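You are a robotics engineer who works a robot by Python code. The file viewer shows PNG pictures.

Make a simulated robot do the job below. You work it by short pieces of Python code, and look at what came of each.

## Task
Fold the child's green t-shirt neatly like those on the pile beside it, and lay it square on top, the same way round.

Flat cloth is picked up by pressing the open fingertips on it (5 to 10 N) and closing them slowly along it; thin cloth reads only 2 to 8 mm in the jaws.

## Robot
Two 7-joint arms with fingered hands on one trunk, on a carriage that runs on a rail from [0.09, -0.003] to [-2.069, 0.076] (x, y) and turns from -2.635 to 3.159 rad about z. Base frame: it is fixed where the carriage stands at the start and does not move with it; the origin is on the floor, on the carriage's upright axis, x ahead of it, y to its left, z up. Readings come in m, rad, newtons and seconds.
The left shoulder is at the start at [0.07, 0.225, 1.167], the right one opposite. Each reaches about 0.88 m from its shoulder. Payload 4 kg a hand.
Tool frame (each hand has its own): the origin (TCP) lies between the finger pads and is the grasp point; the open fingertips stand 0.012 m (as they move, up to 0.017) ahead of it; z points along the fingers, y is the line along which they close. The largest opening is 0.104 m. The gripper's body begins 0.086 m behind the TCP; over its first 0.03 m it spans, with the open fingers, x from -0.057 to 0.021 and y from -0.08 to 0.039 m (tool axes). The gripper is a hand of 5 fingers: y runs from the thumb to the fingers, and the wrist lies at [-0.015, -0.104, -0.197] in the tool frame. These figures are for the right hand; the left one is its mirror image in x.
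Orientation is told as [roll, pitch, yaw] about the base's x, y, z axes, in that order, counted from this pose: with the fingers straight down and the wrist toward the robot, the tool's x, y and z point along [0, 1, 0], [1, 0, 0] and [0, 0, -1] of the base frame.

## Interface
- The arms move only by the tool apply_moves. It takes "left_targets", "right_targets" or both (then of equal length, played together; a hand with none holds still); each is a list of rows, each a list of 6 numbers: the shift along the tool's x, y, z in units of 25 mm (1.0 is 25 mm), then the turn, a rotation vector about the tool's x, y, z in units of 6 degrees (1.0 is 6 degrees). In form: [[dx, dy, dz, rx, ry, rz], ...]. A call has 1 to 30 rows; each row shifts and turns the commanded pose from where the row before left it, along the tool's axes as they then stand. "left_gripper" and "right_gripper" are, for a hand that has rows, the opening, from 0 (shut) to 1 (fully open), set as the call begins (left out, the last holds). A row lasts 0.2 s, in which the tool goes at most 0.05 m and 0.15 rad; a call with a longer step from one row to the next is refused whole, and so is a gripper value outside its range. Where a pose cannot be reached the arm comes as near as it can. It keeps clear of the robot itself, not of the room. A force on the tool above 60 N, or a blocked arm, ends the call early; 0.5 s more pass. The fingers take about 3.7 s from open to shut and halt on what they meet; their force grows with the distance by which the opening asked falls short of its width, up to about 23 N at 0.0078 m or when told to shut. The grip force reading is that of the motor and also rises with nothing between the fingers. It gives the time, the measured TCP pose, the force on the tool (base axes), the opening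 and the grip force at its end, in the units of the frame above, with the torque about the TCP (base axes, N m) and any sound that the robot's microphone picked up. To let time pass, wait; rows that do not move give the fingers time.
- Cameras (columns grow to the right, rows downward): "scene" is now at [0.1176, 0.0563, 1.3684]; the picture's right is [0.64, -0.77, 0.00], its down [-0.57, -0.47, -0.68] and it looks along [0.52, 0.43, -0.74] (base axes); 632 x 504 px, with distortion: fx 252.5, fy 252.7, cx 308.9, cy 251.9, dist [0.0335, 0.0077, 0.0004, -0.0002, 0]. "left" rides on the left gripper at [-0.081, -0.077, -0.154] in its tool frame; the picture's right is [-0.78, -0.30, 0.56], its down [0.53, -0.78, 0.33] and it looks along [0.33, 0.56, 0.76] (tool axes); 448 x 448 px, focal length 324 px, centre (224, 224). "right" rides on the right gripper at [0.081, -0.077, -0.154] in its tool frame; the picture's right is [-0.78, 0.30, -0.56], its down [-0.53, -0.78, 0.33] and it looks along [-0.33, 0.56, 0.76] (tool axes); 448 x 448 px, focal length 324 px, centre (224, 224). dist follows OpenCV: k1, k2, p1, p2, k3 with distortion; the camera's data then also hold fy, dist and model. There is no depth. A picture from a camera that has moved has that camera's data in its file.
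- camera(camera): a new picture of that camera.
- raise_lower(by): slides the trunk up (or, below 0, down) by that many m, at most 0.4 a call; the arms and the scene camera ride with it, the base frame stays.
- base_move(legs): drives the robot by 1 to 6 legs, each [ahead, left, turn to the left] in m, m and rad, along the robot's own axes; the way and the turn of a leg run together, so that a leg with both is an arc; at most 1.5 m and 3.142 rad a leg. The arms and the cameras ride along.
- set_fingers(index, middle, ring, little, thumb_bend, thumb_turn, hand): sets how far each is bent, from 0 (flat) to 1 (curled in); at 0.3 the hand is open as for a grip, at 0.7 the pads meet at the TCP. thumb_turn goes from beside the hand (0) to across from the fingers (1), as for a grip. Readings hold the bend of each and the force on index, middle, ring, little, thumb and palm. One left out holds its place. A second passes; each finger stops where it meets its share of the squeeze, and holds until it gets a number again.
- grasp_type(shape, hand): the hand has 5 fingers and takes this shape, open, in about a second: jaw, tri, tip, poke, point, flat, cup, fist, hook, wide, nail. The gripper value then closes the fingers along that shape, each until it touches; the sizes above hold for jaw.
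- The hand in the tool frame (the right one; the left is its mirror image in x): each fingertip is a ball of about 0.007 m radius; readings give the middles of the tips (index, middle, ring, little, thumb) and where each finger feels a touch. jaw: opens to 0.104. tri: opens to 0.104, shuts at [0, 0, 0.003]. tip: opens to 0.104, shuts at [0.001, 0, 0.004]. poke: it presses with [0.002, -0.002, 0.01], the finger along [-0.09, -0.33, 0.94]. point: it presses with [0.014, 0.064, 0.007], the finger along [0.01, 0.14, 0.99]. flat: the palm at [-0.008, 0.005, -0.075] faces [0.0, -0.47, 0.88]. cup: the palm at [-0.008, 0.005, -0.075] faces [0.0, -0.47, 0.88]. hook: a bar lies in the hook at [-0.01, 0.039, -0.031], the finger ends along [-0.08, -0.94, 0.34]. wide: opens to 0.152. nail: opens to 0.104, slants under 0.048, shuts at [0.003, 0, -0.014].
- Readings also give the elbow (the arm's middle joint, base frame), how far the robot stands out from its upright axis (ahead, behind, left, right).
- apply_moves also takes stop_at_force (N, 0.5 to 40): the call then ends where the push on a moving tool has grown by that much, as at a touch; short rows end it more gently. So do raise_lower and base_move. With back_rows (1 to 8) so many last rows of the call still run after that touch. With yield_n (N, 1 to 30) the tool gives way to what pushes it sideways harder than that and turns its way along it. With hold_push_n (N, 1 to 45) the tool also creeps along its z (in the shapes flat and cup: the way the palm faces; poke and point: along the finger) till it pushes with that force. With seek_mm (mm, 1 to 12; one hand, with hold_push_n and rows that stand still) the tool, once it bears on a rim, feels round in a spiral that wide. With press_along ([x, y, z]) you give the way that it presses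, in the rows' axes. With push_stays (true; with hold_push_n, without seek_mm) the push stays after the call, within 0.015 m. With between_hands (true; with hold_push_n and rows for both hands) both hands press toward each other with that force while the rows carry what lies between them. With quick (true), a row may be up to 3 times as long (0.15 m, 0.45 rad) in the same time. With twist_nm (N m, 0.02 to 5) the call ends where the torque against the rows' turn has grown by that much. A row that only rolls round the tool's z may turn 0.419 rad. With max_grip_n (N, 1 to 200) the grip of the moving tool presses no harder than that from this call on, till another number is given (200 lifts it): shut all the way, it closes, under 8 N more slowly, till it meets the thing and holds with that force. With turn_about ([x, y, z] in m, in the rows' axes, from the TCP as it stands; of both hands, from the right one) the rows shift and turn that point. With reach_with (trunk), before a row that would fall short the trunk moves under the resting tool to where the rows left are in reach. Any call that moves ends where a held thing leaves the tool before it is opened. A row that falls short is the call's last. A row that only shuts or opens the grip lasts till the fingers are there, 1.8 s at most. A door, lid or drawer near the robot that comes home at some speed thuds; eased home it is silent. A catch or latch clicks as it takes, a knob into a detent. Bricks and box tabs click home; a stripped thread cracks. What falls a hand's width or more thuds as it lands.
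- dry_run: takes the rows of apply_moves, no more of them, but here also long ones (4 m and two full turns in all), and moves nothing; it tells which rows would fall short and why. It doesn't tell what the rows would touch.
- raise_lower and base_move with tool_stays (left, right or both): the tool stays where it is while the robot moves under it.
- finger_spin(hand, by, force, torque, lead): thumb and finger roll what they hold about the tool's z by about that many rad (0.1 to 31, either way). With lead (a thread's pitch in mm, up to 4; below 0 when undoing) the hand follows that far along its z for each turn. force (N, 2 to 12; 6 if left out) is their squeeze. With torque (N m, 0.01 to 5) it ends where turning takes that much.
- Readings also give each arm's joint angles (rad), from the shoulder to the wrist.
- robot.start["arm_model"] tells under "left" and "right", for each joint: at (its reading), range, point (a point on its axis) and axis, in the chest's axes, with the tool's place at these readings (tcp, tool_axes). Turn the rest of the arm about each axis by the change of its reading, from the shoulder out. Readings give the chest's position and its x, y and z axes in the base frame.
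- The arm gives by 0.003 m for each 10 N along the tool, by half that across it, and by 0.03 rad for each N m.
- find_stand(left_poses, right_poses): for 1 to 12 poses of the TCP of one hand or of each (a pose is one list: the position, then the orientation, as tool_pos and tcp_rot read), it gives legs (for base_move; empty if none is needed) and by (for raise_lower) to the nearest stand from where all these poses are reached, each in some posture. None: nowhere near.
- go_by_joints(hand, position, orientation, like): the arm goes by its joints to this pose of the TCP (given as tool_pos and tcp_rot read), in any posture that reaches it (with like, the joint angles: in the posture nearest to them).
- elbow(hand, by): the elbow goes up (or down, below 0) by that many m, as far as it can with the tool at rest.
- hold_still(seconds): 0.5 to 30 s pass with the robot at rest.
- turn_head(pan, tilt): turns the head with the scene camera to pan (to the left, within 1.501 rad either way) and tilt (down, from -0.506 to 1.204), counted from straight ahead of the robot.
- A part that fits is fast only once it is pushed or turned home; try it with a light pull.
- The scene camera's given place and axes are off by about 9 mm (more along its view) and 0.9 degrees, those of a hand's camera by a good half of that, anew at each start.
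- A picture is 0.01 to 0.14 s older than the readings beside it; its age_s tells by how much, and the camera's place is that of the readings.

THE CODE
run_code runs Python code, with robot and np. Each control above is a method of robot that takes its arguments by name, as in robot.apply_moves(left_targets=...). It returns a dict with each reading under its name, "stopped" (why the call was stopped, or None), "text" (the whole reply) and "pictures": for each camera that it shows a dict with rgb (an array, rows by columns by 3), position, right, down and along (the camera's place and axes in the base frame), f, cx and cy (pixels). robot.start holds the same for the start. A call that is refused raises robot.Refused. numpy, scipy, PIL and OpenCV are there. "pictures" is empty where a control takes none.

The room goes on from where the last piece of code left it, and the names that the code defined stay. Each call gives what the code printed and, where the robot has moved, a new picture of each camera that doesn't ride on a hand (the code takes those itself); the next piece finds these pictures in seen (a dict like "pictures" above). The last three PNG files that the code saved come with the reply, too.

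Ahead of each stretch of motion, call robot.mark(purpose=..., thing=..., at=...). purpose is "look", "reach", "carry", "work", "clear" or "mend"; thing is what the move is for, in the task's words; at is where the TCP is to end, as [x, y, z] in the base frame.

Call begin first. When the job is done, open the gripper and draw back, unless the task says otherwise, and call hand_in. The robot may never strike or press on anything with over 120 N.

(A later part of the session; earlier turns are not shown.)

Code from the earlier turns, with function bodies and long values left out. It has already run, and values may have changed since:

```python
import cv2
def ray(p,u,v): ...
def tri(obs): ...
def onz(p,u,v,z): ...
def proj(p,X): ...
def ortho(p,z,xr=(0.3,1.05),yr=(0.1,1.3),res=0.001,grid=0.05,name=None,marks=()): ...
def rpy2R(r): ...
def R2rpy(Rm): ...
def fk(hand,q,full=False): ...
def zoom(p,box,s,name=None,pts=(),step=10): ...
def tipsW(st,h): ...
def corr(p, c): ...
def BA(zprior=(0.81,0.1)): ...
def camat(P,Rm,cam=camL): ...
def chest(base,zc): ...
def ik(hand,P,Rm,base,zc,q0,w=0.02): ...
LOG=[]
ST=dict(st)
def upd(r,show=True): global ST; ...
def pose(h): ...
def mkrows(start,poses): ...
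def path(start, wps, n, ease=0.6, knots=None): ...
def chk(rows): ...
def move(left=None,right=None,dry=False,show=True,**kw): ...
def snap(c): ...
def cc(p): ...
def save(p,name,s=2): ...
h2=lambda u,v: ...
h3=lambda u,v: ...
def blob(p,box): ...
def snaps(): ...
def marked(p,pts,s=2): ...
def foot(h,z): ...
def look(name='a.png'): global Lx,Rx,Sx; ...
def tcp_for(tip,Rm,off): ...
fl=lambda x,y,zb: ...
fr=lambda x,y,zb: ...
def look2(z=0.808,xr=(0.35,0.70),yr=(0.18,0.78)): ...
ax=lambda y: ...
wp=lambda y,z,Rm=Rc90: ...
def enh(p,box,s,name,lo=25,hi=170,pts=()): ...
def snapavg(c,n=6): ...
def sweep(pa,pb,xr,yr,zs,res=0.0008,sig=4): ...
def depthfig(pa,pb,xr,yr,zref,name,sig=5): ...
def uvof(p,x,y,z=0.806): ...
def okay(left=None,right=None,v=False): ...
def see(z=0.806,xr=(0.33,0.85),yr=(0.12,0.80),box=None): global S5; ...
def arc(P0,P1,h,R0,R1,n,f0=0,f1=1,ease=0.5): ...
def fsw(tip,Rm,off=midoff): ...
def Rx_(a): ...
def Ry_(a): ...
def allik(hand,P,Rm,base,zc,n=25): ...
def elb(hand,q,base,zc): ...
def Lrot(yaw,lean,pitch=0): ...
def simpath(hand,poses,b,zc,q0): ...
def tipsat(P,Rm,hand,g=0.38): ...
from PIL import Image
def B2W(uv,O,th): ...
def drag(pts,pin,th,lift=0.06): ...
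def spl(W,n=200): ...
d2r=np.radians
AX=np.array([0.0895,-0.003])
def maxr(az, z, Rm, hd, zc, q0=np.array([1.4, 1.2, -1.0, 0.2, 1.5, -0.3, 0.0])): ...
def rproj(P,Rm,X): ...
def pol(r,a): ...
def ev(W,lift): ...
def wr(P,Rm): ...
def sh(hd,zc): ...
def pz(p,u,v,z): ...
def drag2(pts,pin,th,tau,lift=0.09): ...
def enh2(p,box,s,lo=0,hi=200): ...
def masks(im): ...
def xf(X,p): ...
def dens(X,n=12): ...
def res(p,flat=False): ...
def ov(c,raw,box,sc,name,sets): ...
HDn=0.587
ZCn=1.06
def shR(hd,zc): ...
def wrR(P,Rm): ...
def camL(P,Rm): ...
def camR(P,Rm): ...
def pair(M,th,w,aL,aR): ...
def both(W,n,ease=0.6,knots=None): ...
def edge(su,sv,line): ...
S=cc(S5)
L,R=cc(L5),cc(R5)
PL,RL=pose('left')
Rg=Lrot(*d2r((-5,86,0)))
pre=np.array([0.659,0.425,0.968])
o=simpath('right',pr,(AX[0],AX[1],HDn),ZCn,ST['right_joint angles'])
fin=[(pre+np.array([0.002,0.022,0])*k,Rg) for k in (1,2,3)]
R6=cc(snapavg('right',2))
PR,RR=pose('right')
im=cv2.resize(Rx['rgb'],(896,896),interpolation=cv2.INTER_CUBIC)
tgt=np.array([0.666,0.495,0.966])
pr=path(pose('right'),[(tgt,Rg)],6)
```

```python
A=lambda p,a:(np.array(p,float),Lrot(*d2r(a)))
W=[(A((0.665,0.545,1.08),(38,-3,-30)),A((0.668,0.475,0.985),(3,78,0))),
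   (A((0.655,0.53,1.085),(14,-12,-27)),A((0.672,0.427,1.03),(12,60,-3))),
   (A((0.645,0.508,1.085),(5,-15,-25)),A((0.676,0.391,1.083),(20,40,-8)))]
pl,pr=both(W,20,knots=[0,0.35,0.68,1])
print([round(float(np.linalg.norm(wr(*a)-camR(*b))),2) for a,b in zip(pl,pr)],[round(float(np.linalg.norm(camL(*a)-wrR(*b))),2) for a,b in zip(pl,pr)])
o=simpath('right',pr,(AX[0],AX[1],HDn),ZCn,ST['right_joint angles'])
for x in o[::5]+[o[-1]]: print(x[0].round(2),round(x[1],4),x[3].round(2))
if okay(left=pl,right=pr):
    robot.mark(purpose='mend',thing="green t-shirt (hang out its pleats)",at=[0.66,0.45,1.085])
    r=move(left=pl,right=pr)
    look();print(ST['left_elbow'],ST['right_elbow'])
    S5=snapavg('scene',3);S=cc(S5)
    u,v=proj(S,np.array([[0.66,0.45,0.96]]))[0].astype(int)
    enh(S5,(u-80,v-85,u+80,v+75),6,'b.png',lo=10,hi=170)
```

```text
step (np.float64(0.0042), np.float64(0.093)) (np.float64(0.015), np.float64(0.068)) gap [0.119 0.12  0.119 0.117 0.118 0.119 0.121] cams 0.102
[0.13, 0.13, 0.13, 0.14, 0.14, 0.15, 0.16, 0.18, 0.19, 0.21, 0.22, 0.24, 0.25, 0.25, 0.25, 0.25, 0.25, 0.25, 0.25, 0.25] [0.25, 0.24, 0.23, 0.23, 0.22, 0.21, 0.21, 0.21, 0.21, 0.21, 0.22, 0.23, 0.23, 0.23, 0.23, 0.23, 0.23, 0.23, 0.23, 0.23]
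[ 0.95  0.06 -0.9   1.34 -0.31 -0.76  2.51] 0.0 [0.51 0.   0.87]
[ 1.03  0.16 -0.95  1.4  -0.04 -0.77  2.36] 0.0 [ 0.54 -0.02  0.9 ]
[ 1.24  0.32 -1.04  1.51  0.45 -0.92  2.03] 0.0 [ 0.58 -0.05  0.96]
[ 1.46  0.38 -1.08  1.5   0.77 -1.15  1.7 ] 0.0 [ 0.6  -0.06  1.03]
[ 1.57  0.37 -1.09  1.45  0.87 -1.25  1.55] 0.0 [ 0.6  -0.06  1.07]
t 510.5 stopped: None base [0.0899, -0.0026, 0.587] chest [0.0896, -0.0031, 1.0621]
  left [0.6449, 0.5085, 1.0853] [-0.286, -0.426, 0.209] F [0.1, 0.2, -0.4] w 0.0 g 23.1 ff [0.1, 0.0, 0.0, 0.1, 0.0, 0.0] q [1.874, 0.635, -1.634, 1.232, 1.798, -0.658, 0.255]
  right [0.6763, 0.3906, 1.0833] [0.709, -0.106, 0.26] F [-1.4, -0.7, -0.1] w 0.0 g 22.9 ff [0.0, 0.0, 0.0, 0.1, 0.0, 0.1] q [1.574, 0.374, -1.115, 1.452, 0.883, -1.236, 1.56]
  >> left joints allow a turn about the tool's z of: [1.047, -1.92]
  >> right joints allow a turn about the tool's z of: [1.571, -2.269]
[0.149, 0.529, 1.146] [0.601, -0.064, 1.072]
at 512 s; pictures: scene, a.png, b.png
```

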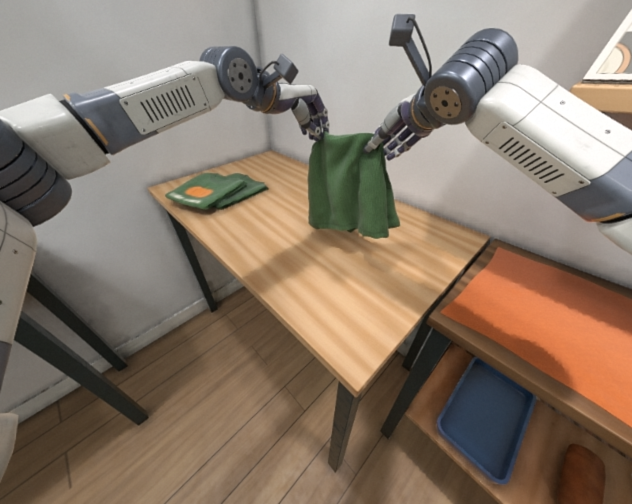

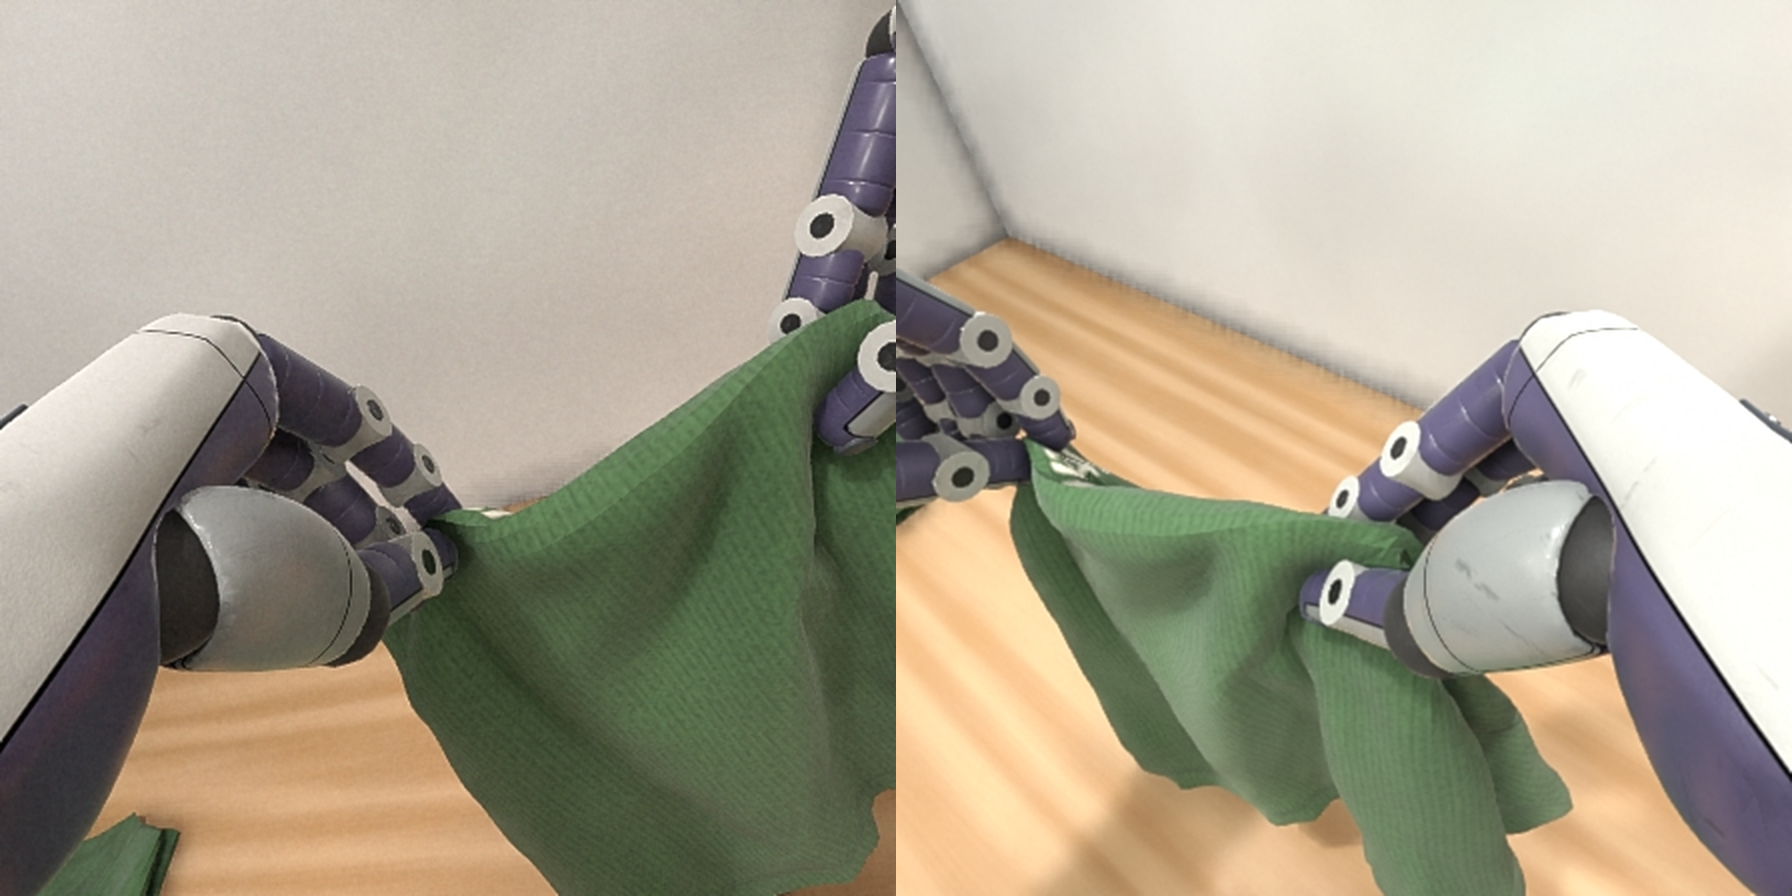

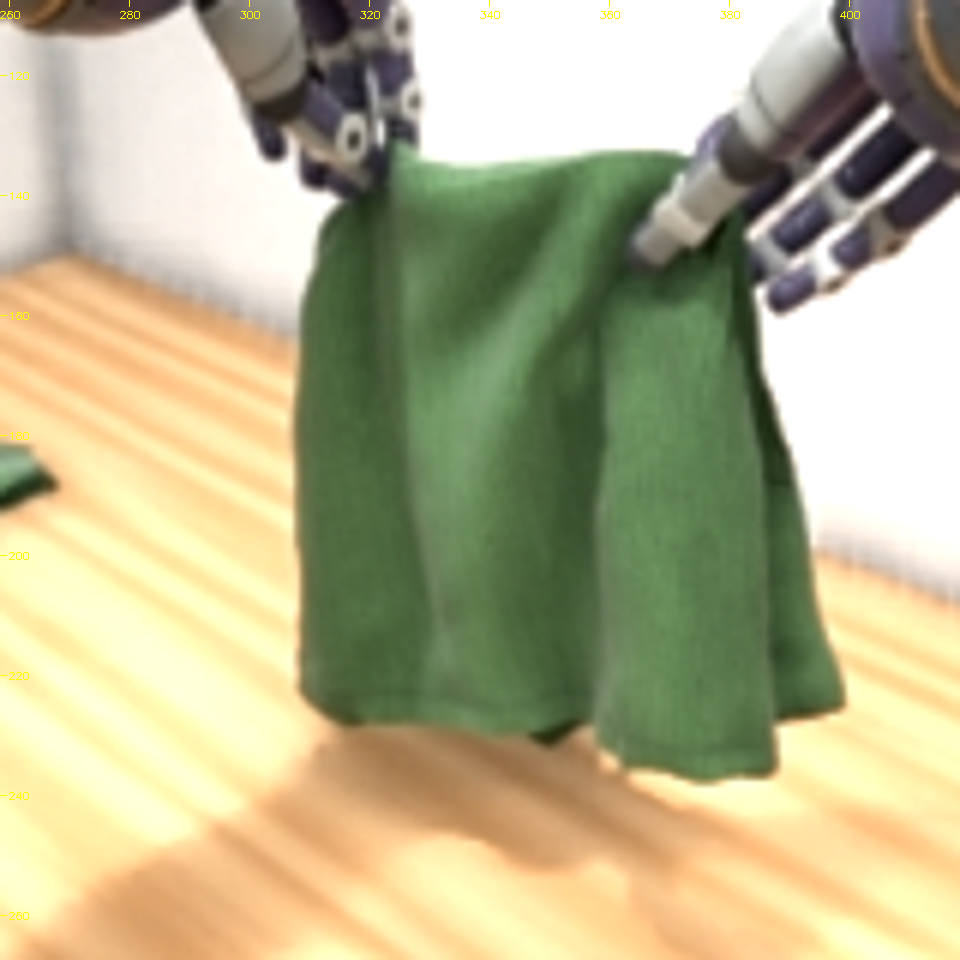

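```python
L,R=cc(Lx),cc(Rx)
print('hem left',tri([(S,310,223),(R,122,385)]))
print('hem mid',tri([(S,350,230),(R,218,400)]),tri([(S,350,231),(L,438,398)]))
print('shoulder r',tri([(S,399,225),(R,338,403)]))
def plane(p,u,v,X0,n):
    o,d=ray(p,u,v);return o+d*((X0-o)@n)/(d@n)
n=np.array([np.cos(d2r(15)),np.sin(d2r(15)),0]);X0=np.array([0.66,0.45,1.0])
for uv in [(308.5,222),(330,228.5),(357,227),(362,235),(387.5,236),(399,225),(312,146),(381,137)]:
    print(uv,plane(S,*uv,X0,n).round(3),plane(S,*uv,X0-0.02*n,n).round(3))
```

```text
hem left (array([0.6141, 0.5058, 0.8649]), [np.float64(0.003649804828374886), np.float64(0.003649804828374769)])
hem mid (array([0.6579, 0.4038, 0.8701]), [np.float64(0.0013285443628992665), np.float64(0.0013285443628990935)]) (array([0.6596, 0.3997, 0.8715]), [np.float64(0.006189555122040156), np.float64(0.0061895551220401065)])
shoulder r (array([0.7072, 0.3006, 0.9104]), [np.float64(8.993253557898278e-05), np.float64(8.993253557897455e-05)])
(308.5, 222) [0.636 0.539 0.844] [0.62  0.522 0.86 ]
(330, 228.5) [0.654 0.471 0.844] [0.637 0.457 0.86 ]
(357, 227) [0.675 0.396 0.875] [0.657 0.385 0.89 ]
(362, 235) [0.679 0.38  0.855] [0.661 0.369 0.87 ]
(387.5, 236) [0.696 0.317 0.875] [0.677 0.309 0.889]
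(399, 225) [0.701 0.298 0.915] [0.682 0.291 0.928]
(312, 146) [0.64  0.526 1.062] [0.623 0.51  1.069]
(381, 137) [0.681 0.373 1.102] [0.663 0.363 1.108]
at 512 s; pictures: none, as the robot has not moved
```

```python
def pr2(x,y,z,th,aL,aR,w=0.126,dz=-0.006):
    a,b=pair((x,y,z),th,w,aL,aR);return a,(b[0]+[0,0,dz],b[1])
W=[pr2(0.70,0.385,1.075,10,(8,-12,-25),(22,38,-8)),
   pr2(0.725,0.345,1.035,6,(8,-10,-25),(24,36,-8)),
   pr2(0.675,0.337,0.998,5,(8,-10,-25),(26,34,-12)),
   pr2(0.60,0.331,0.955,5,(8,-9,-27),(29,30,-18)),
   pr2(0.525,0.325,0.895,5,(8,-8,-29),(32,25,-24)),
   pr2(0.475,0.321,0.842,5,(8,-6,-30),(35,20,-28))]
pl,pr=both(W,30,ease=0.5)
o=simpath('right',pr,(AX[0],AX[1],HDn),ZCn,ST['right_joint angles'])
for x in o[::5]+[o[-1]]: print('R',x[0].round(2),round(x[1],4),x[3].round(2))
o=simpath('left',pl,(AX[0],AX[1],HDn),ZCn,ST['left_joint angles'])
for x in o[::5]+[o[-1]]: print('L',x[0].round(2),round(x[1],4),x[3].round(2))
print(okay(left=pl,right=pr))
```

```text
step (np.float64(0.0223), np.float64(0.013)) (np.float64(0.0231), np.float64(0.026)) gap [0.123 0.125 0.126 0.126 0.126 0.126 0.126 0.126 0.126 0.126] cams 0.083
R [ 1.57  0.4  -1.11  1.47  0.9  -1.24  1.54] 0.0 [ 0.6  -0.07  1.07]
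R [ 1.54  0.54 -1.08  1.54  0.97 -1.22  1.44] 0.0 [ 0.61 -0.12  1.06]
R [ 1.44  0.7  -1.08  1.64  1.   -1.14  1.34] 0.0 [ 0.61 -0.17  1.03]
R [ 1.33  0.74 -1.15  2.02  0.7  -1.24  1.62] 0.0 [ 0.61 -0.19  1.  ]
R [ 1.23  0.67 -1.28  2.25  0.37 -1.44  1.79] 0.0 [ 0.6  -0.17  0.97]
R [ 1.14  0.57 -1.45  2.34  0.09 -1.59  1.85] 0.0 [ 0.59 -0.14  0.94]
R [ 1.09  0.51 -1.56  2.34 -0.06 -1.66  1.85] 0.0 [ 0.58 -0.13  0.92]
L [ 1.89  0.61 -1.65  1.23  1.78 -0.65  0.29] 0.0 [0.15 0.53 1.15]
L [ 1.93  0.49 -1.75  1.25  1.6  -0.6   0.55] 0.0 [0.19 0.5  1.17]
L [ 1.91  0.38 -1.83  1.27  1.35 -0.54  0.83] 0.0 [0.22 0.48 1.16]
L [ 1.85  0.63 -1.82  1.71  0.9  -0.6   1.22] 0.0 [0.15 0.53 1.13]
L [ 1.7   0.84 -1.78  2.03  0.55 -0.69  1.41] 0.0 [0.09 0.56 1.09]
L [ 1.53  0.98 -1.77  2.2   0.26 -0.74  1.51] 0.0 [0.04 0.56 1.05]
L [ 1.43  1.04 -1.78  2.26  0.1  -0.75  1.56] 0.0 [0.02 0.56 1.03]
True
at 512 s; pictures: scene
```

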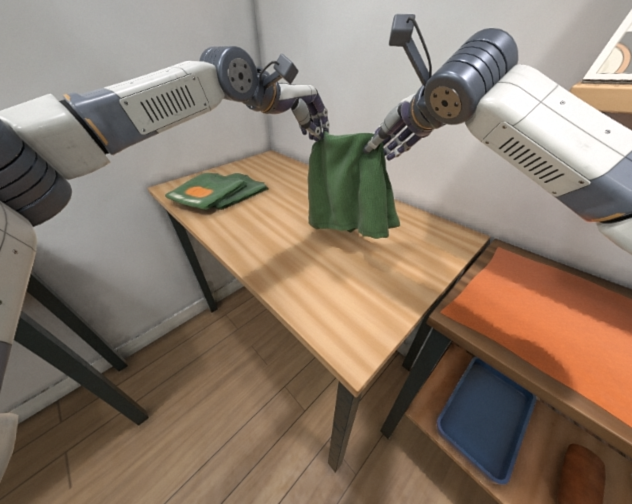

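```python
robot.mark(purpose='mend',thing="green t-shirt (lay it flat on the table)",at=[0.47,0.384,0.842])
r=move(left=pl[:19],right=pr[:19])
look()
S5=snapavg('scene',3);S=cc(S5)
u,v=proj(S,np.array([[0.66,0.34,0.86]]))[0].astype(int)
enh(S5,(u-80,v-85,u+80,v+75),6,'b.png',lo=10,hi=170)
```

```text
t 516.6 stopped: None base [0.0899, -0.0026, 0.587] chest [0.0897, -0.0033, 1.0623]
  left [0.5804, 0.3914, 0.9464] [-0.176, -0.464, 0.218] F [0.3, 0.2, -0.1] w 0.0 g 22.9 ff [0.0, 0.2, 0.0, 0.0, 0.0, 0.1] q [1.82, 0.761, -1.855, 1.922, 0.672, -0.637, 1.395]
  right [0.5923, 0.2661, 0.9399] [0.536, -0.29, 0.353] F [-1.0, -0.4, 0.4] w 0.0 g 23.5 ff [0.0, 0.0, 0.0, 0.0, 0.0, 0.0] q [1.279, 0.714, -1.236, 2.175, 0.503, -1.344, 1.745]
  >> left joints allow a turn about the tool's z of: [0.698, -2.269]
  >> right joints allow a turn about the tool's z of: [1.571, -1.047]
at 517 s; pictures: scene, a.png, b.png
```

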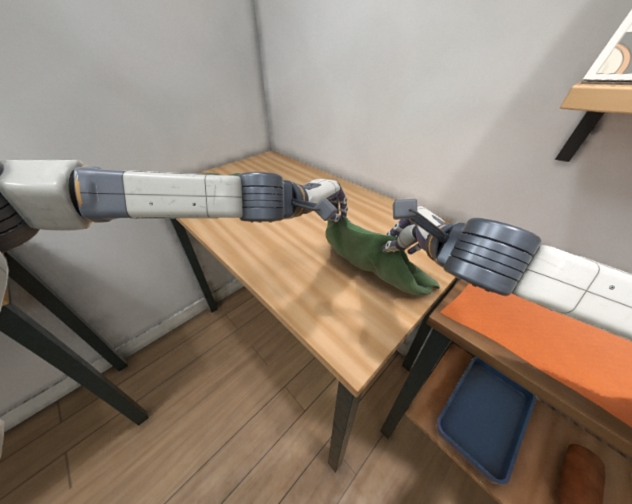

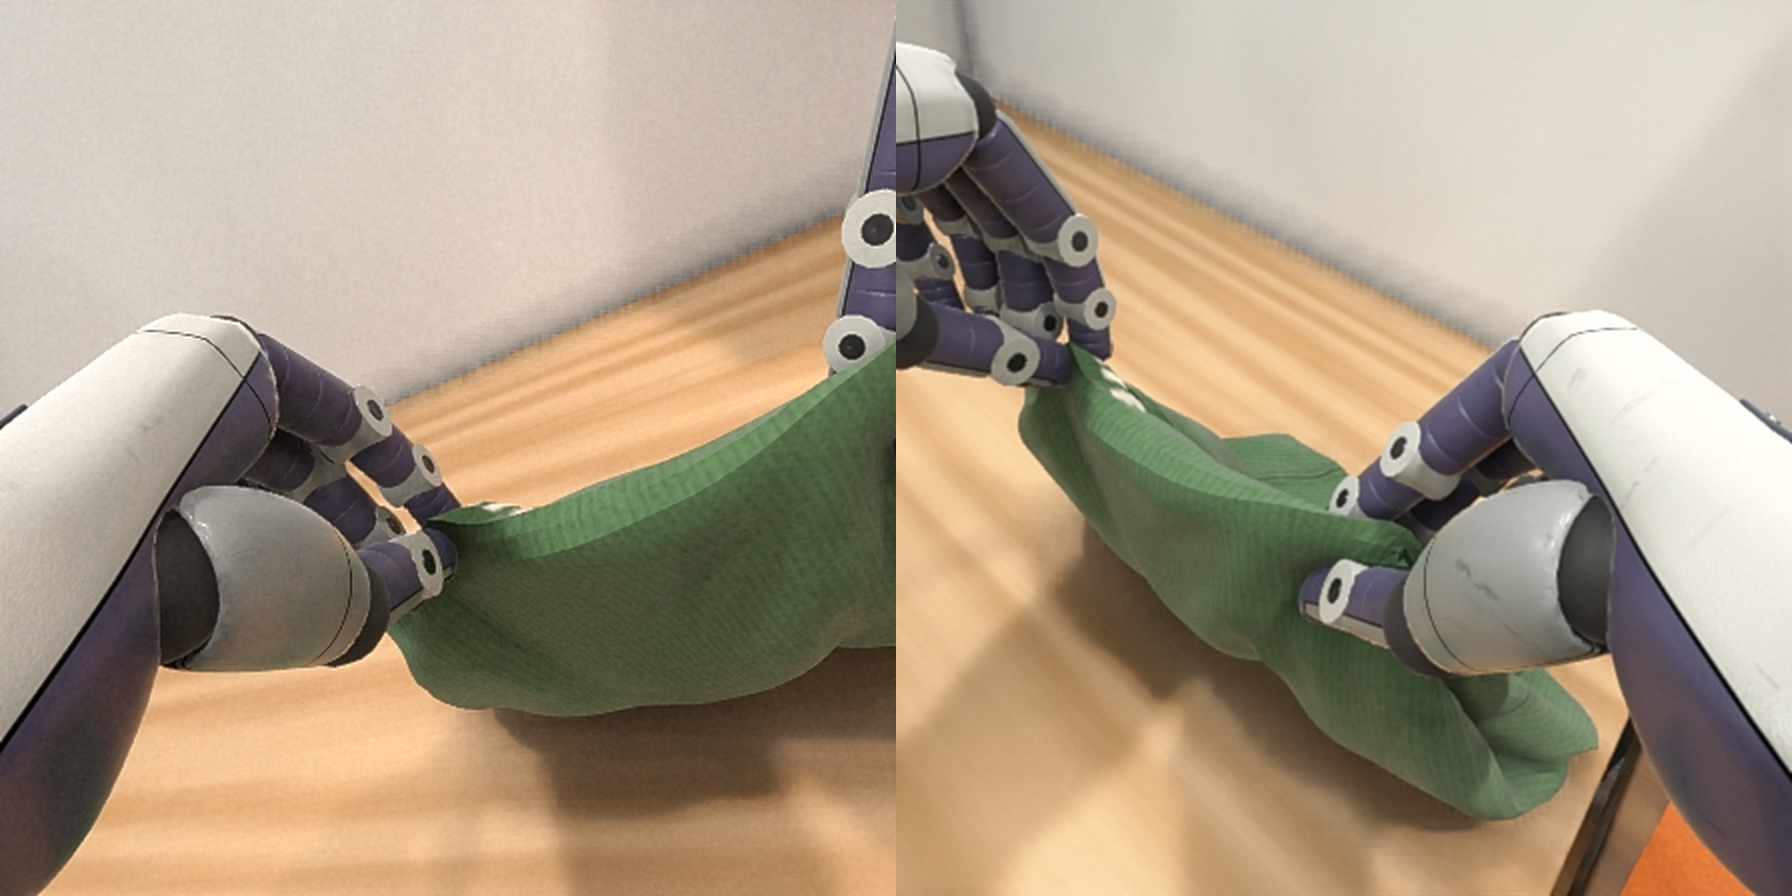

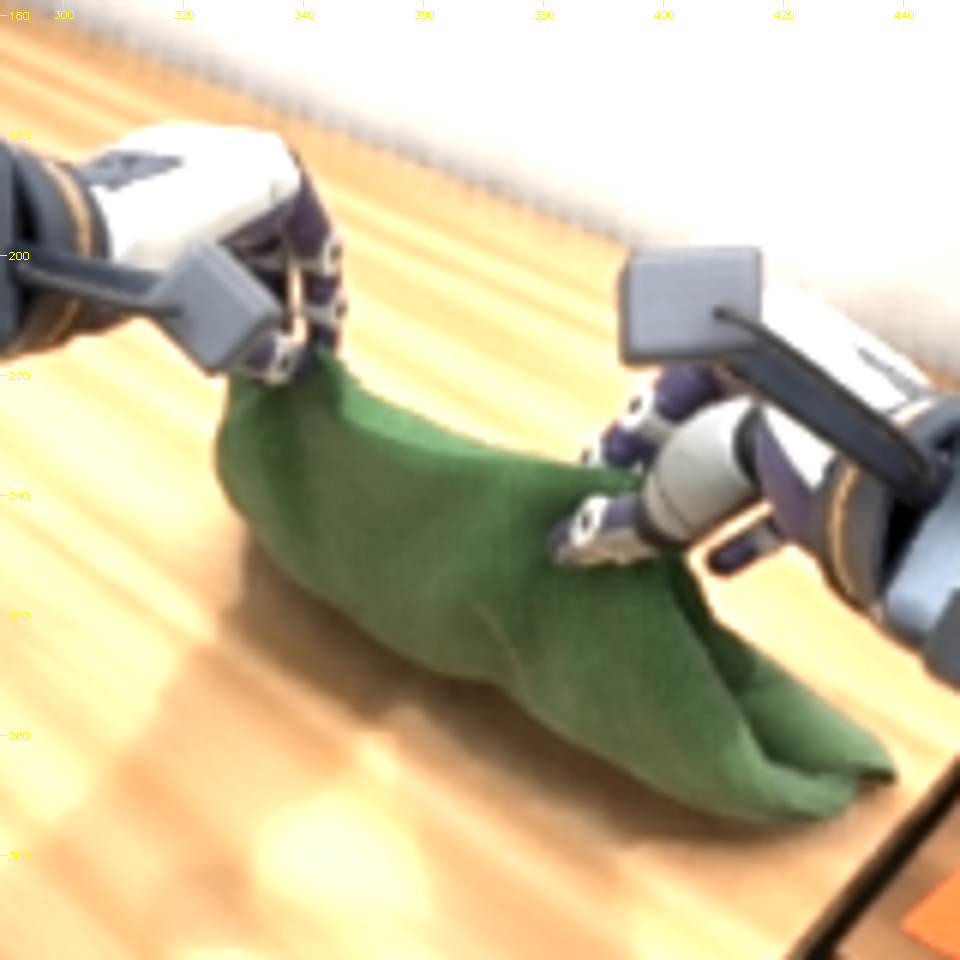

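```python
W=[pr2(0.52,0.334,0.892,7,(8,-8,-29),(32,25,-24),w=0.127,dz=-0.004),
   pr2(0.468,0.341,0.84,8,(8,-6,-30),(35,20,-28),w=0.127,dz=-0.002)]
pl,pr=both(W,12,ease=0.6)
if okay(left=pl,right=pr):
    r=move(left=pl,right=pr)
    look()
    S5=snapavg('scene',3);S=cc(S5)
    u,v=proj(S,np.array([[0.58,0.33,0.83]]))[0].astype(int)
    enh(S5,(u-80,v-75,u+80,v+75),6,'b.png',lo=10,hi=170)
    ortho(S,0.82,xr=(0.40,0.78),yr=(0.14,0.52),res=0.0005,grid=0.02,name='c.png')
```

```text
step (np.float64(0.018), np.float64(0.009)) (np.float64(0.0171), np.float64(0.025)) gap [0.126 0.127 0.127 0.127] cams 0.084
t 520.0 stopped: None base [0.0899, -0.0026, 0.587] chest [0.0897, -0.0033, 1.0624]
  left [0.459, 0.4042, 0.8395] [-0.119, -0.524, 0.199] F [0.3, 0.1, 0.1] w 0.0 g 23.3 ff [0.0, 0.1, 0.0, 0.0, 0.0, 0.0] q [1.464, 1.107, -1.838, 2.246, 0.056, -0.67, 1.587]
  right [0.4768, 0.2786, 0.8378] [0.384, -0.454, 0.433] F [-1.0, -0.1, 0.6] w 0.0 g 23.4 ff [0.1, 0.0, 0.0, 0.0, 0.0, 0.1] q [1.119, 0.445, -1.576, 2.279, -0.037, -1.669, 1.871]
  >> left joints allow a turn about the tool's z of: [5.411, -2.094]
  >> right joints allow a turn about the tool's z of: [0.524, -4.014]
at 521 s; pictures: scene, a.png, b.png, c.png
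```

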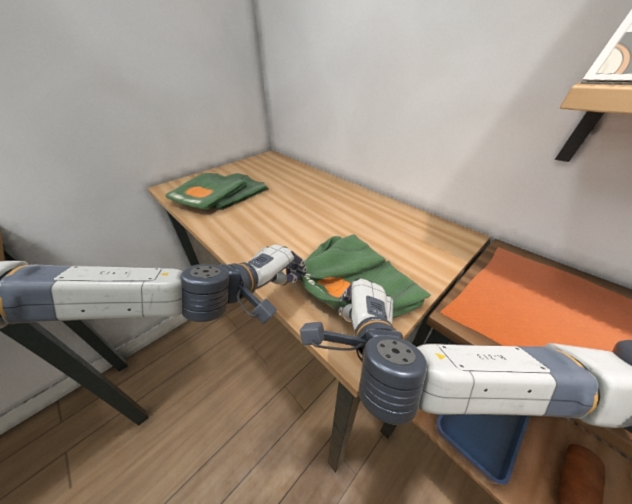

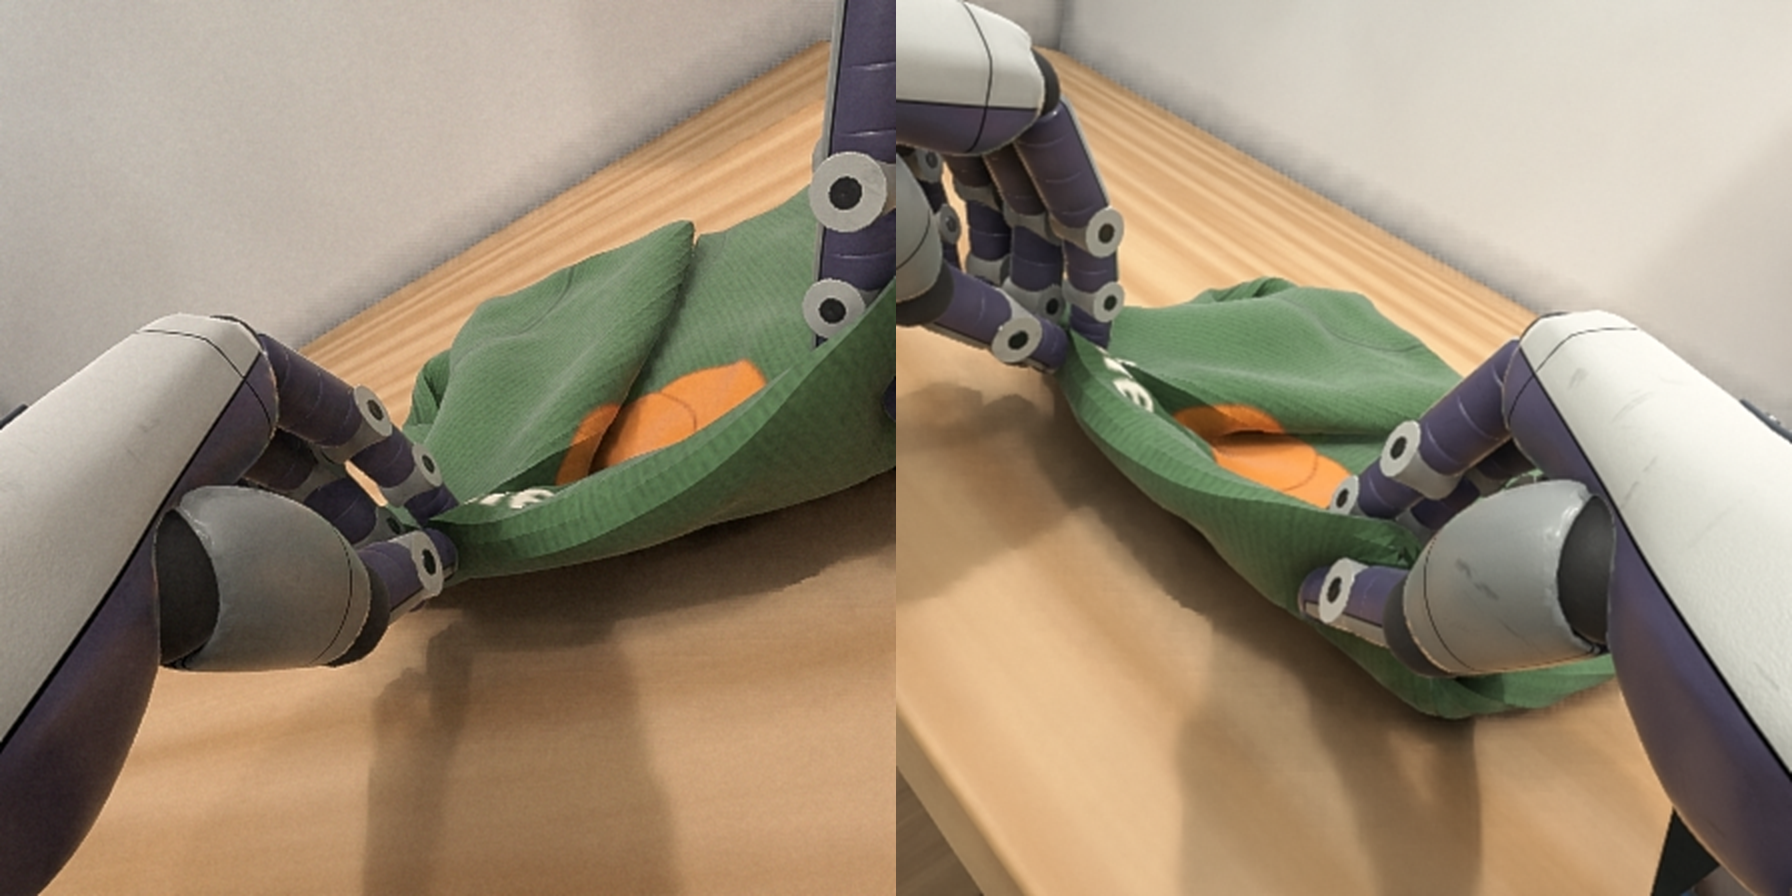

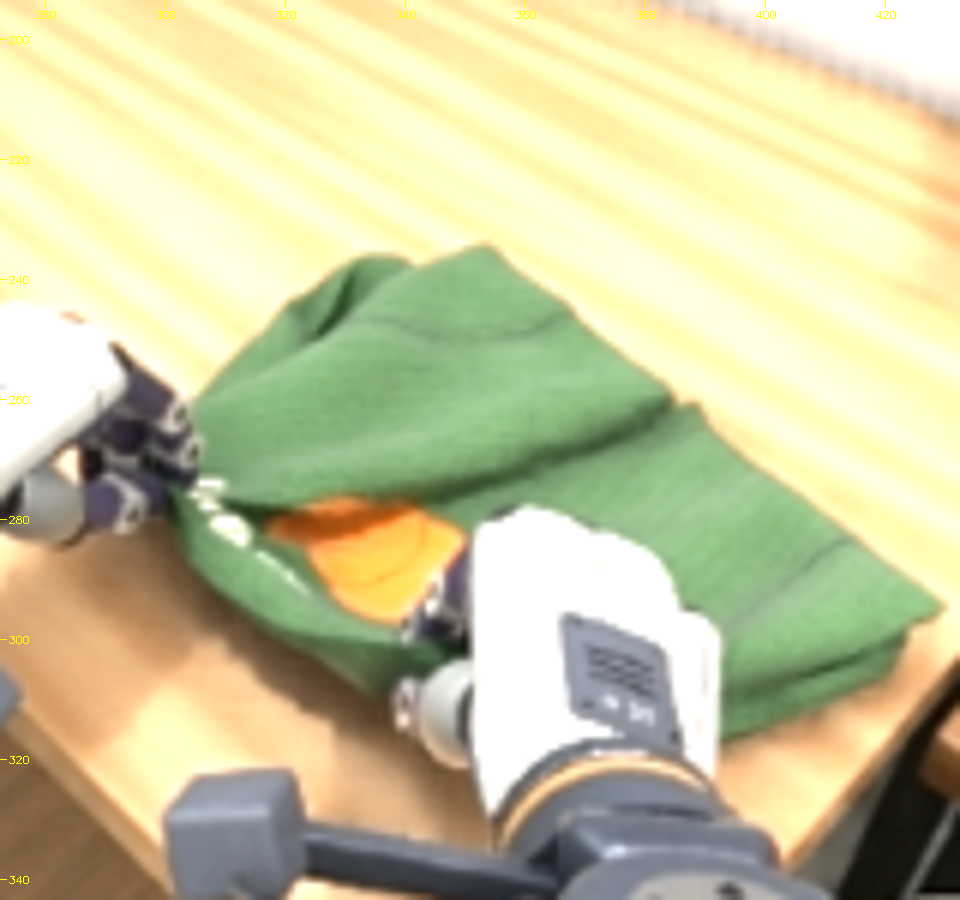

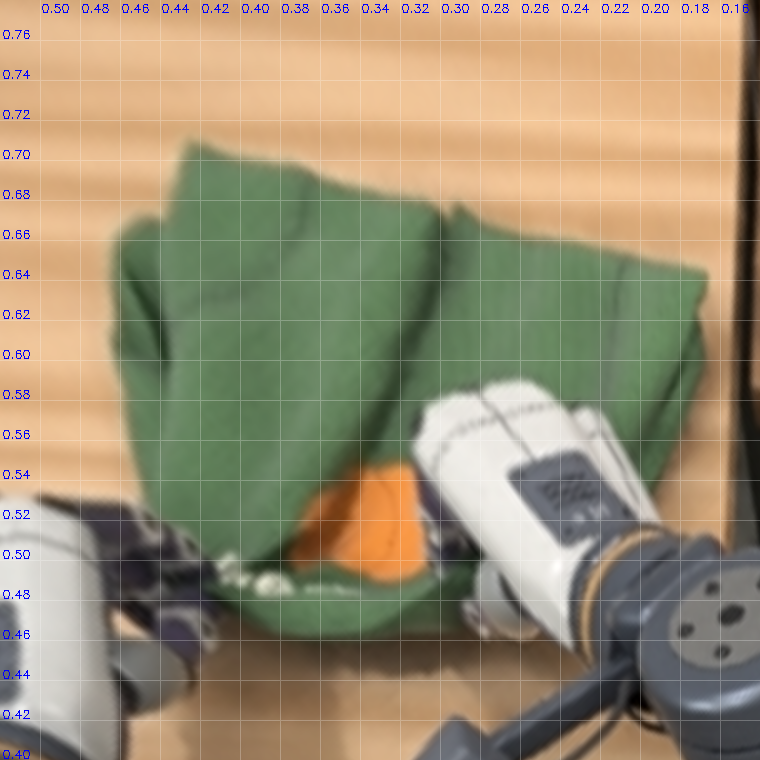

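```python
print(len(LOG))
def f(r,h):
    if h+'_tool_pos' not in r: return ''
    p=r[h+'_tool_pos'];a=np.degrees(r[h+'_tcp_rot'])
    return f"({p[0]:.3f},{p[1]:.3f},{p[2]:.3f}) r{a[0]:4.0f} p{a[1]:4.0f} y{a[2]:4.0f} w{r[h+'_grip_width']*1000:3.0f} g{r[h+'_grip_force']:3.0f}"
for i,r in enumerate(LOG):
    if r['time_s']<375: print(i,f"{r['time_s']:.0f}",f"h{r['robot x, y, heading'][2]:.2f} z{r['chest position'][2]:.2f}",'L',f(r,'left'),'R',f(r,'right'))
```

```text
0 p  -0 y  29 w 39 g  0
27 139 h0.83 z1.08 L (0.434,0.599,0.841) r  -0 p   8 y -33 w  4 g 24 R (0.485,0.329,0.821) r  -0 p  -0 y   0 w 63 g  0
28 150 h0.83 z1.08 L (0.398,0.628,0.850) r  -0 p   6 y -26 w  3 g 23 R (0.756,0.549,0.869) r  -0 p -17 y  46 w  0 g 22
29 157 h1.05 z1.08 L (0.388,0.693,0.828) r   6 p   3 y -12 w  3 g 23 R (0.736,0.594,0.820) r  -0 p  -7 y  48 w  0 g 23
30 162 h1.05 z1.08 L (0.388,0.693,0.828) r   6 p   3 y -12 w  3 g 23 R (0.602,0.440,0.950) r   0 p  -3 y  46 w 52 g  0
31 165 h1.05 z1.08 L (0.388,0.692,0.828) r   6 p   3 y -12 w  3 g 23 R (0.548,0.347,0.875) r   0 p   7 y   0 w 36 g  0
32 166 h1.05 z1.08 L (0.388,0.692,0.828) r   6 p   3 y -12 w  3 g 23 R (0.541,0.350,0.821) r   0 p   6 y  -0 w 36 g  0
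33 168 h1.05 z1.08 L (0.388,0.692,0.828) r   6 p   3 y -12 w  3 g 23 R (0.528,0.350,0.821) r   0 p   6 y  -0 w  0 g 23
34 171 h1.05 z1.08 L (0.388,0.692,0.828) r   6 p   3 y -12 w  3 g 23 R (0.472,0.331,0.860) r   0 p   6 y   0 w  0 g 23
35 173 h1.05 z1.08 L (0.388,0.692,0.828) r   6 p   3 y -12 w  3 g 23 R (0.455,0.325,0.833) r  -0 p  -6 y   0 w  0 g 23
36 177 h1.05 z1.08 L (0.388,0.692,0.828) r   6 p   3 y -12 w  3 g 23 R (0.485,0.309,0.905) r  -0 p  -0 y  12 w 38 g  0
37 180 h1.05 z1.08 L (0.388,0.692,0.828) r   6 p   3 y -12 w  3 g 22 R (0.516,0.351,0.850) r   0 p  -6 y  86 w 44 g  0
38 181 h1.05 z1.08 L (0.388,0.692,0.828) r   6 p   3 y -12 w  3 g 23 R (0.514,0.357,0.820) r  -0 p  -5 y  86 w 52 g  0
39 184 h1.05 z1.08 L (0.388,0.692,0.828) r   6 p   3 y -12 w  3 g 23 R (0.514,0.357,0.820) r   0 p  -4 y  86 w  0 g 20
40 186 h1.05 z1.08 L (0.388,0.692,0.828) r   6 p   3 y -12 w  3 g 23 R (0.496,0.325,0.869) r  -0 p  -5 y  80 w  0 g 23
41 189 h1.05 z1.08 L (0.388,0.692,0.828) r   6 p   3 y -12 w  3 g 23 R (0.400,0.319,0.895) r   0 p  -5 y  78 w  0 g 23
42 203 h0.19 z1.08 L (0.565,0.565,0.849) r   0 p   0 y -26 w 82 g  0 R (0.398,0.321,0.895) r   0 p  -5 y  78 w  0 g 23
43 210 h0.19 z1.08 L (0.538,0.565,0.821) r  -0 p  -1 y  -6 w 96 g  0 R (0.398,0.321,0.895) r   0 p  -5 y  78 w  0 g 23
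44 211 h0.19 z1.08 L (0.538,0.565,0.813) r   0 p  -1 y  -6 w 91 g  2 R (0.398,0.321,0.895) r   0 p  -5 y  78 w  0 g 24
45 215 h0.19 z1.08 L (0.737,0.552,0.813) r   0 p  -1 y -27 w 92 g  1 R (0.464,0.342,0.865) r   0 p  -5 y  63 w  0 g 23
46 216 h0.19 z1.08 L (0.728,0.540,0.855) r   0 p  -1 y -32 w 51 g  0 R (0.463,0.341,0.861) r   0 p  -5 y  63 w  0 g 23
47 219 h0.19 z1.08 L (0.647,0.348,0.850) r  -0 p   0 y -74 w 51 g  0 R (0.458,0.335,0.845) r   0 p  -5 y  63 w  0 g 23
48 220 h0.19 z1.08 L (0.640,0.333,0.821) r  -0 p  -1 y -74 w 51 g  0 R (0.458,0.335,0.845) r   0 p  -5 y  63 w  0 g 22
49 222 h0.19 z1.08 L (0.640,0.333,0.815) r   0 p  -1 y -74 w 52 g  0 R (0.458,0.334,0.845) r   0 p  -5 y  63 w  0 g 23
50 224 h0.19 z1.08 L (0.674,0.290,0.814) r  -0 p  -1 y -66 w 53 g  0 R (0.455,0.306,0.832) r   0 p  -3 y  69 w  0 g 23
51 228 h0.19 z1.08 L (0.430,0.584,0.889) r   0 p  -1 y  -6 w 51 g  0 R (0.455,0.306,0.832) r   0 p  -3 y  69 w  0 g 23
52 230 h0.19 z1.08 L (0.430,0.586,0.819) r   0 p  -1 y  -7 w 39 g  0 R (0.456,0.306,0.832) r   0 p  -3 y  69 w  0 g 23
53 231 h0.19 z1.08 L (0.431,0.586,0.814) r   0 p  -1 y  -7 w 40 g  0 R (0.455,0.305,0.833) r   0 p  -3 y  69 w  0 g 23
54 233 h0.19 z1.08 L (0.442,0.584,0.814) r   1 p  -1 y  -7 w  0 g 23 R (0.455,0.305,0.832) r   0 p  -3 y  69 w  0 g 23
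55 236 h0.19 z1.08 L (0.618,0.562,0.860) r   0 p  19 y -11 w  0 g 23 R (0.527,0.291,0.845) r   0 p  -3 y  71 w  0 g 23
56 238 h0.19 z1.08 L (0.641,0.560,0.835) r  -0 p  17 y -12 w  0 g 22 R (0.523,0.287,0.828) r  -0 p  -0 y  69 w  0 g 23
57 241 h0.19 z1.08 L (0.641,0.560,0.835) r  -0 p  17 y -12 w  0 g 23 R (0.496,0.192,0.844) r   0 p  11 y  63 w 45 g  0
58 247 h0.19 z1.08 L (0.741,0.506,0.855) r  -0 p -14 y -20 w 43 g  0 R (0.500,0.240,0.970) r   0 p   9 y  57 w 44 g  0
59 250 h0.19 z1.08 L (0.590,0.460,0.820) r   0 p   0 y -69 w 92 g  0 R (0.500,0.240,0.970) r   0 p   9 y  57 w 44 g  0
60 251 h0.19 z1.08 L (0.590,0.460,0.814) r   0 p   0 y -69 w 92 g  0 R (0.500,0.240,0.970) r   0 p   9 y  57 w 44 g  0
61 254 h0.19 z1.08 L (0.490,0.431,0.814) r  -0 p   0 y -61 w 90 g  0 R (0.500,0.240,0.970) r   0 p   9 y  57 w 44 g  0
62 257 h0.19 z1.08 L (0.489,0.431,0.814) r  -0 p   0 y -61 w 92 g  0 R (0.574,0.255,0.820) r  -0 p  -1 y  72 w 61 g  0
63 258 h0.19 z1.08 L (0.489,0.431,0.814) r  -0 p   0 y -61 w 92 g  0 R (0.574,0.255,0.814) r  -0 p  -1 y  72 w 61 g  0
64 260 h0.19 z1.08 L (0.489,0.431,0.814) r  -0 p   0 y -61 w 92 g  0 R (0.538,0.232,0.813) r  -0 p  -1 y  59 w 42 g  1
65 262 h0.19 z1.08 L (0.496,0.436,0.861) r  -0 p   0 y -56 w 95 g  0 R (0.538,0.232,0.813) r  -0 p  -1 y  59 w 39 g  1
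66 264 h0.19 z1.08 L (0.755,0.518,0.854) r  -0 p  -1 y   0 w 40 g  0 R (0.538,0.232,0.814) r  -0 p  -1 y  59 w 39 g  0
67 266 h0.19 z1.08 L (0.758,0.516,0.817) r  -0 p  -1 y  -0 w 40 g  0 R (0.538,0.232,0.813) r  -0 p  -1 y  59 w 39 g  1
68 267 h0.19 z1.08 L (0.758,0.516,0.814) r  -0 p  -1 y  -0 w 40 g  0 R (0.538,0.232,0.814) r  -0 p  -1 y  59 w 39 g  0
69 269 h0.19 z1.08 L (0.751,0.516,0.814) r   0 p  -1 y  -0 w  0 g 23 R (0.537,0.232,0.814) r  -0 p  -1 y  59 w 39 g  1
70 272 h0.19 z1.08 L (0.522,0.536,0.867) r  -0 p -15 y   0 w  0 g 23 R (0.538,0.232,0.814) r  -0 p  -1 y  59 w 38 g  1
71 275 h0.19 z1.08 L (0.527,0.534,0.838) r   0 p  -9 y   0 w  0 g 24 R (0.530,0.215,0.944) r   0 p   5 y  63 w 61 g  0
72 277 h0.19 z1.08 L (0.527,0.532,0.820) r   0 p  -9 y   0 w  0 g 23 R (0.582,0.254,0.830) r  -0 p -17 y  60 w 61 g  0
73 278 h0.19 z1.08 L (0.527,0.532,0.820) r   0 p  -9 y   0 w  0 g 23 R (0.582,0.254,0.830) r  -0 p -17 y  60 w 61 g  0
74 279 h0.19 z1.08 L (0.527,0.532,0.820) r   0 p  -9 y   0 w  0 g 24 R (0.582,0.255,0.829) r  -0 p -17 y  60 w 61 g  0
75 281 h0.19 z1.08 L (0.527,0.532,0.820) r   0 p  -9 y   0 w  0 g 23 R (0.570,0.222,0.826) r  -0 p -17 y  60 w 61 g  0
76 286 h0.19 z1.08 L (0.414,0.492,0.859) r   0 p  14 y  11 w 44 g  0 R (0.569,0.222,0.827) r  -0 p -17 y  60 w 65 g  0
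77 288 h0.19 z1.08 L (0.421,0.601,0.935) r   0 p   9 y   9 w 44 g  0 R (0.560,0.271,0.957) r   0 p  -3 y  63 w 62 g  0
78 300 h0.88 z1.08 L (0.450,0.594,0.862) r  17 p   0 y -75 w 39 g  0 R (0.557,0.276,0.957) r   0 p  -3 y  64 w 62 g  0
79 306 h0.88 z1.08 L (0.452,0.599,0.819) r  17 p   0 y -74 w 39 g  0 R (0.598,0.589,0.818) r   0 p  -2 y  86 w 41 g  0
80 307 h0.88 z1.08 L (0.454,0.598,0.817) r  17 p  -0 y -74 w 39 g  0 R (0.598,0.588,0.816) r   0 p  -2 y  86 w 39 g  0
81 309 h0.88 z1.08 L (0.453,0.599,0.815) r  17 p  -2 y -75 w 39 g  0 R (0.598,0.589,0.816) r   0 p  -2 y  86 w 39 g  0
82 312 h0.88 z1.08 L (0.455,0.598,0.816) r  17 p  -2 y -75 w  1 g 23 R (0.598,0.588,0.815) r   0 p  -2 y  86 w  0 g 23
83 315 h0.88 z1.08 L (0.452,0.505,0.909) r  17 p   3 y -78 w  0 g 24 R (0.595,0.494,0.910) r   0 p  -7 y  86 w  0 g 24
84 319 h0.88 z1.08 L (0.445,0.315,0.922) r  16 p   9 y -82 w  0 g 23 R (0.590,0.303,0.922) r   0 p -12 y  86 w  0 g 23
85 323 h0.88 z1.08 L (0.444,0.250,0.868) r  15 p  14 y -85 w  0 g 22 R (0.590,0.238,0.868) r   0 p -17 y  86 w  0 g 23
86 328 h0.88 z1.08 L (0.440,0.248,0.843) r  12 p  20 y -85 w  0 g 23 R (0.588,0.236,0.844) r   0 p -20 y  86 w  0 g 22
87 331 h0.88 z1.08 L (0.505,0.362,0.865) r   3 p -26 y -84 w 32 g  0 R (0.589,0.236,0.844) r  -0 p -20 y  86 w  0 g 23
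88 334 h0.88 z1.08 L (0.487,0.364,0.826) r   2 p -17 y -84 w  6 g  0 R (0.570,0.285,0.871) r  -0 p  13 y  87 w 44 g  0
89 335 h0.88 z1.08 L (0.487,0.362,0.818) r   2 p -17 y -84 w  6 g  1 R (0.570,0.285,0.872) r  -0 p  12 y  87 w 44 g  0
90 340 h0.88 z1.08 L (0.487,0.361,0.818) r   2 p -17 y -84 w  6 g  0 R (0.560,0.108,0.872) r   0 p  16 y  87 w 44 g  0
91 342 h0.88 z1.08 L (0.489,0.423,0.818) r   2 p -17 y -77 w  6 g  1 R (0.550,0.190,0.965) r   0 p  17 y  78 w 44 g  0
92 370 h0.88 z1.08 L (0.489,0.423,0.818) r   2 p -17 y -77 w  6 g  1 R (0.417,0.228,0.820) r  -0 p   9 y  78 w 12 g  0
93 374 h0.88 z1.08 L (0.562,0.417,0.857) r   8 p  -7 y -71 w 36 g  0 R (0.551,0.139,1.049) r   0 p -14 y  83 w 32 g  0
at 521 s; pictures: none, as the robot has not moved
```

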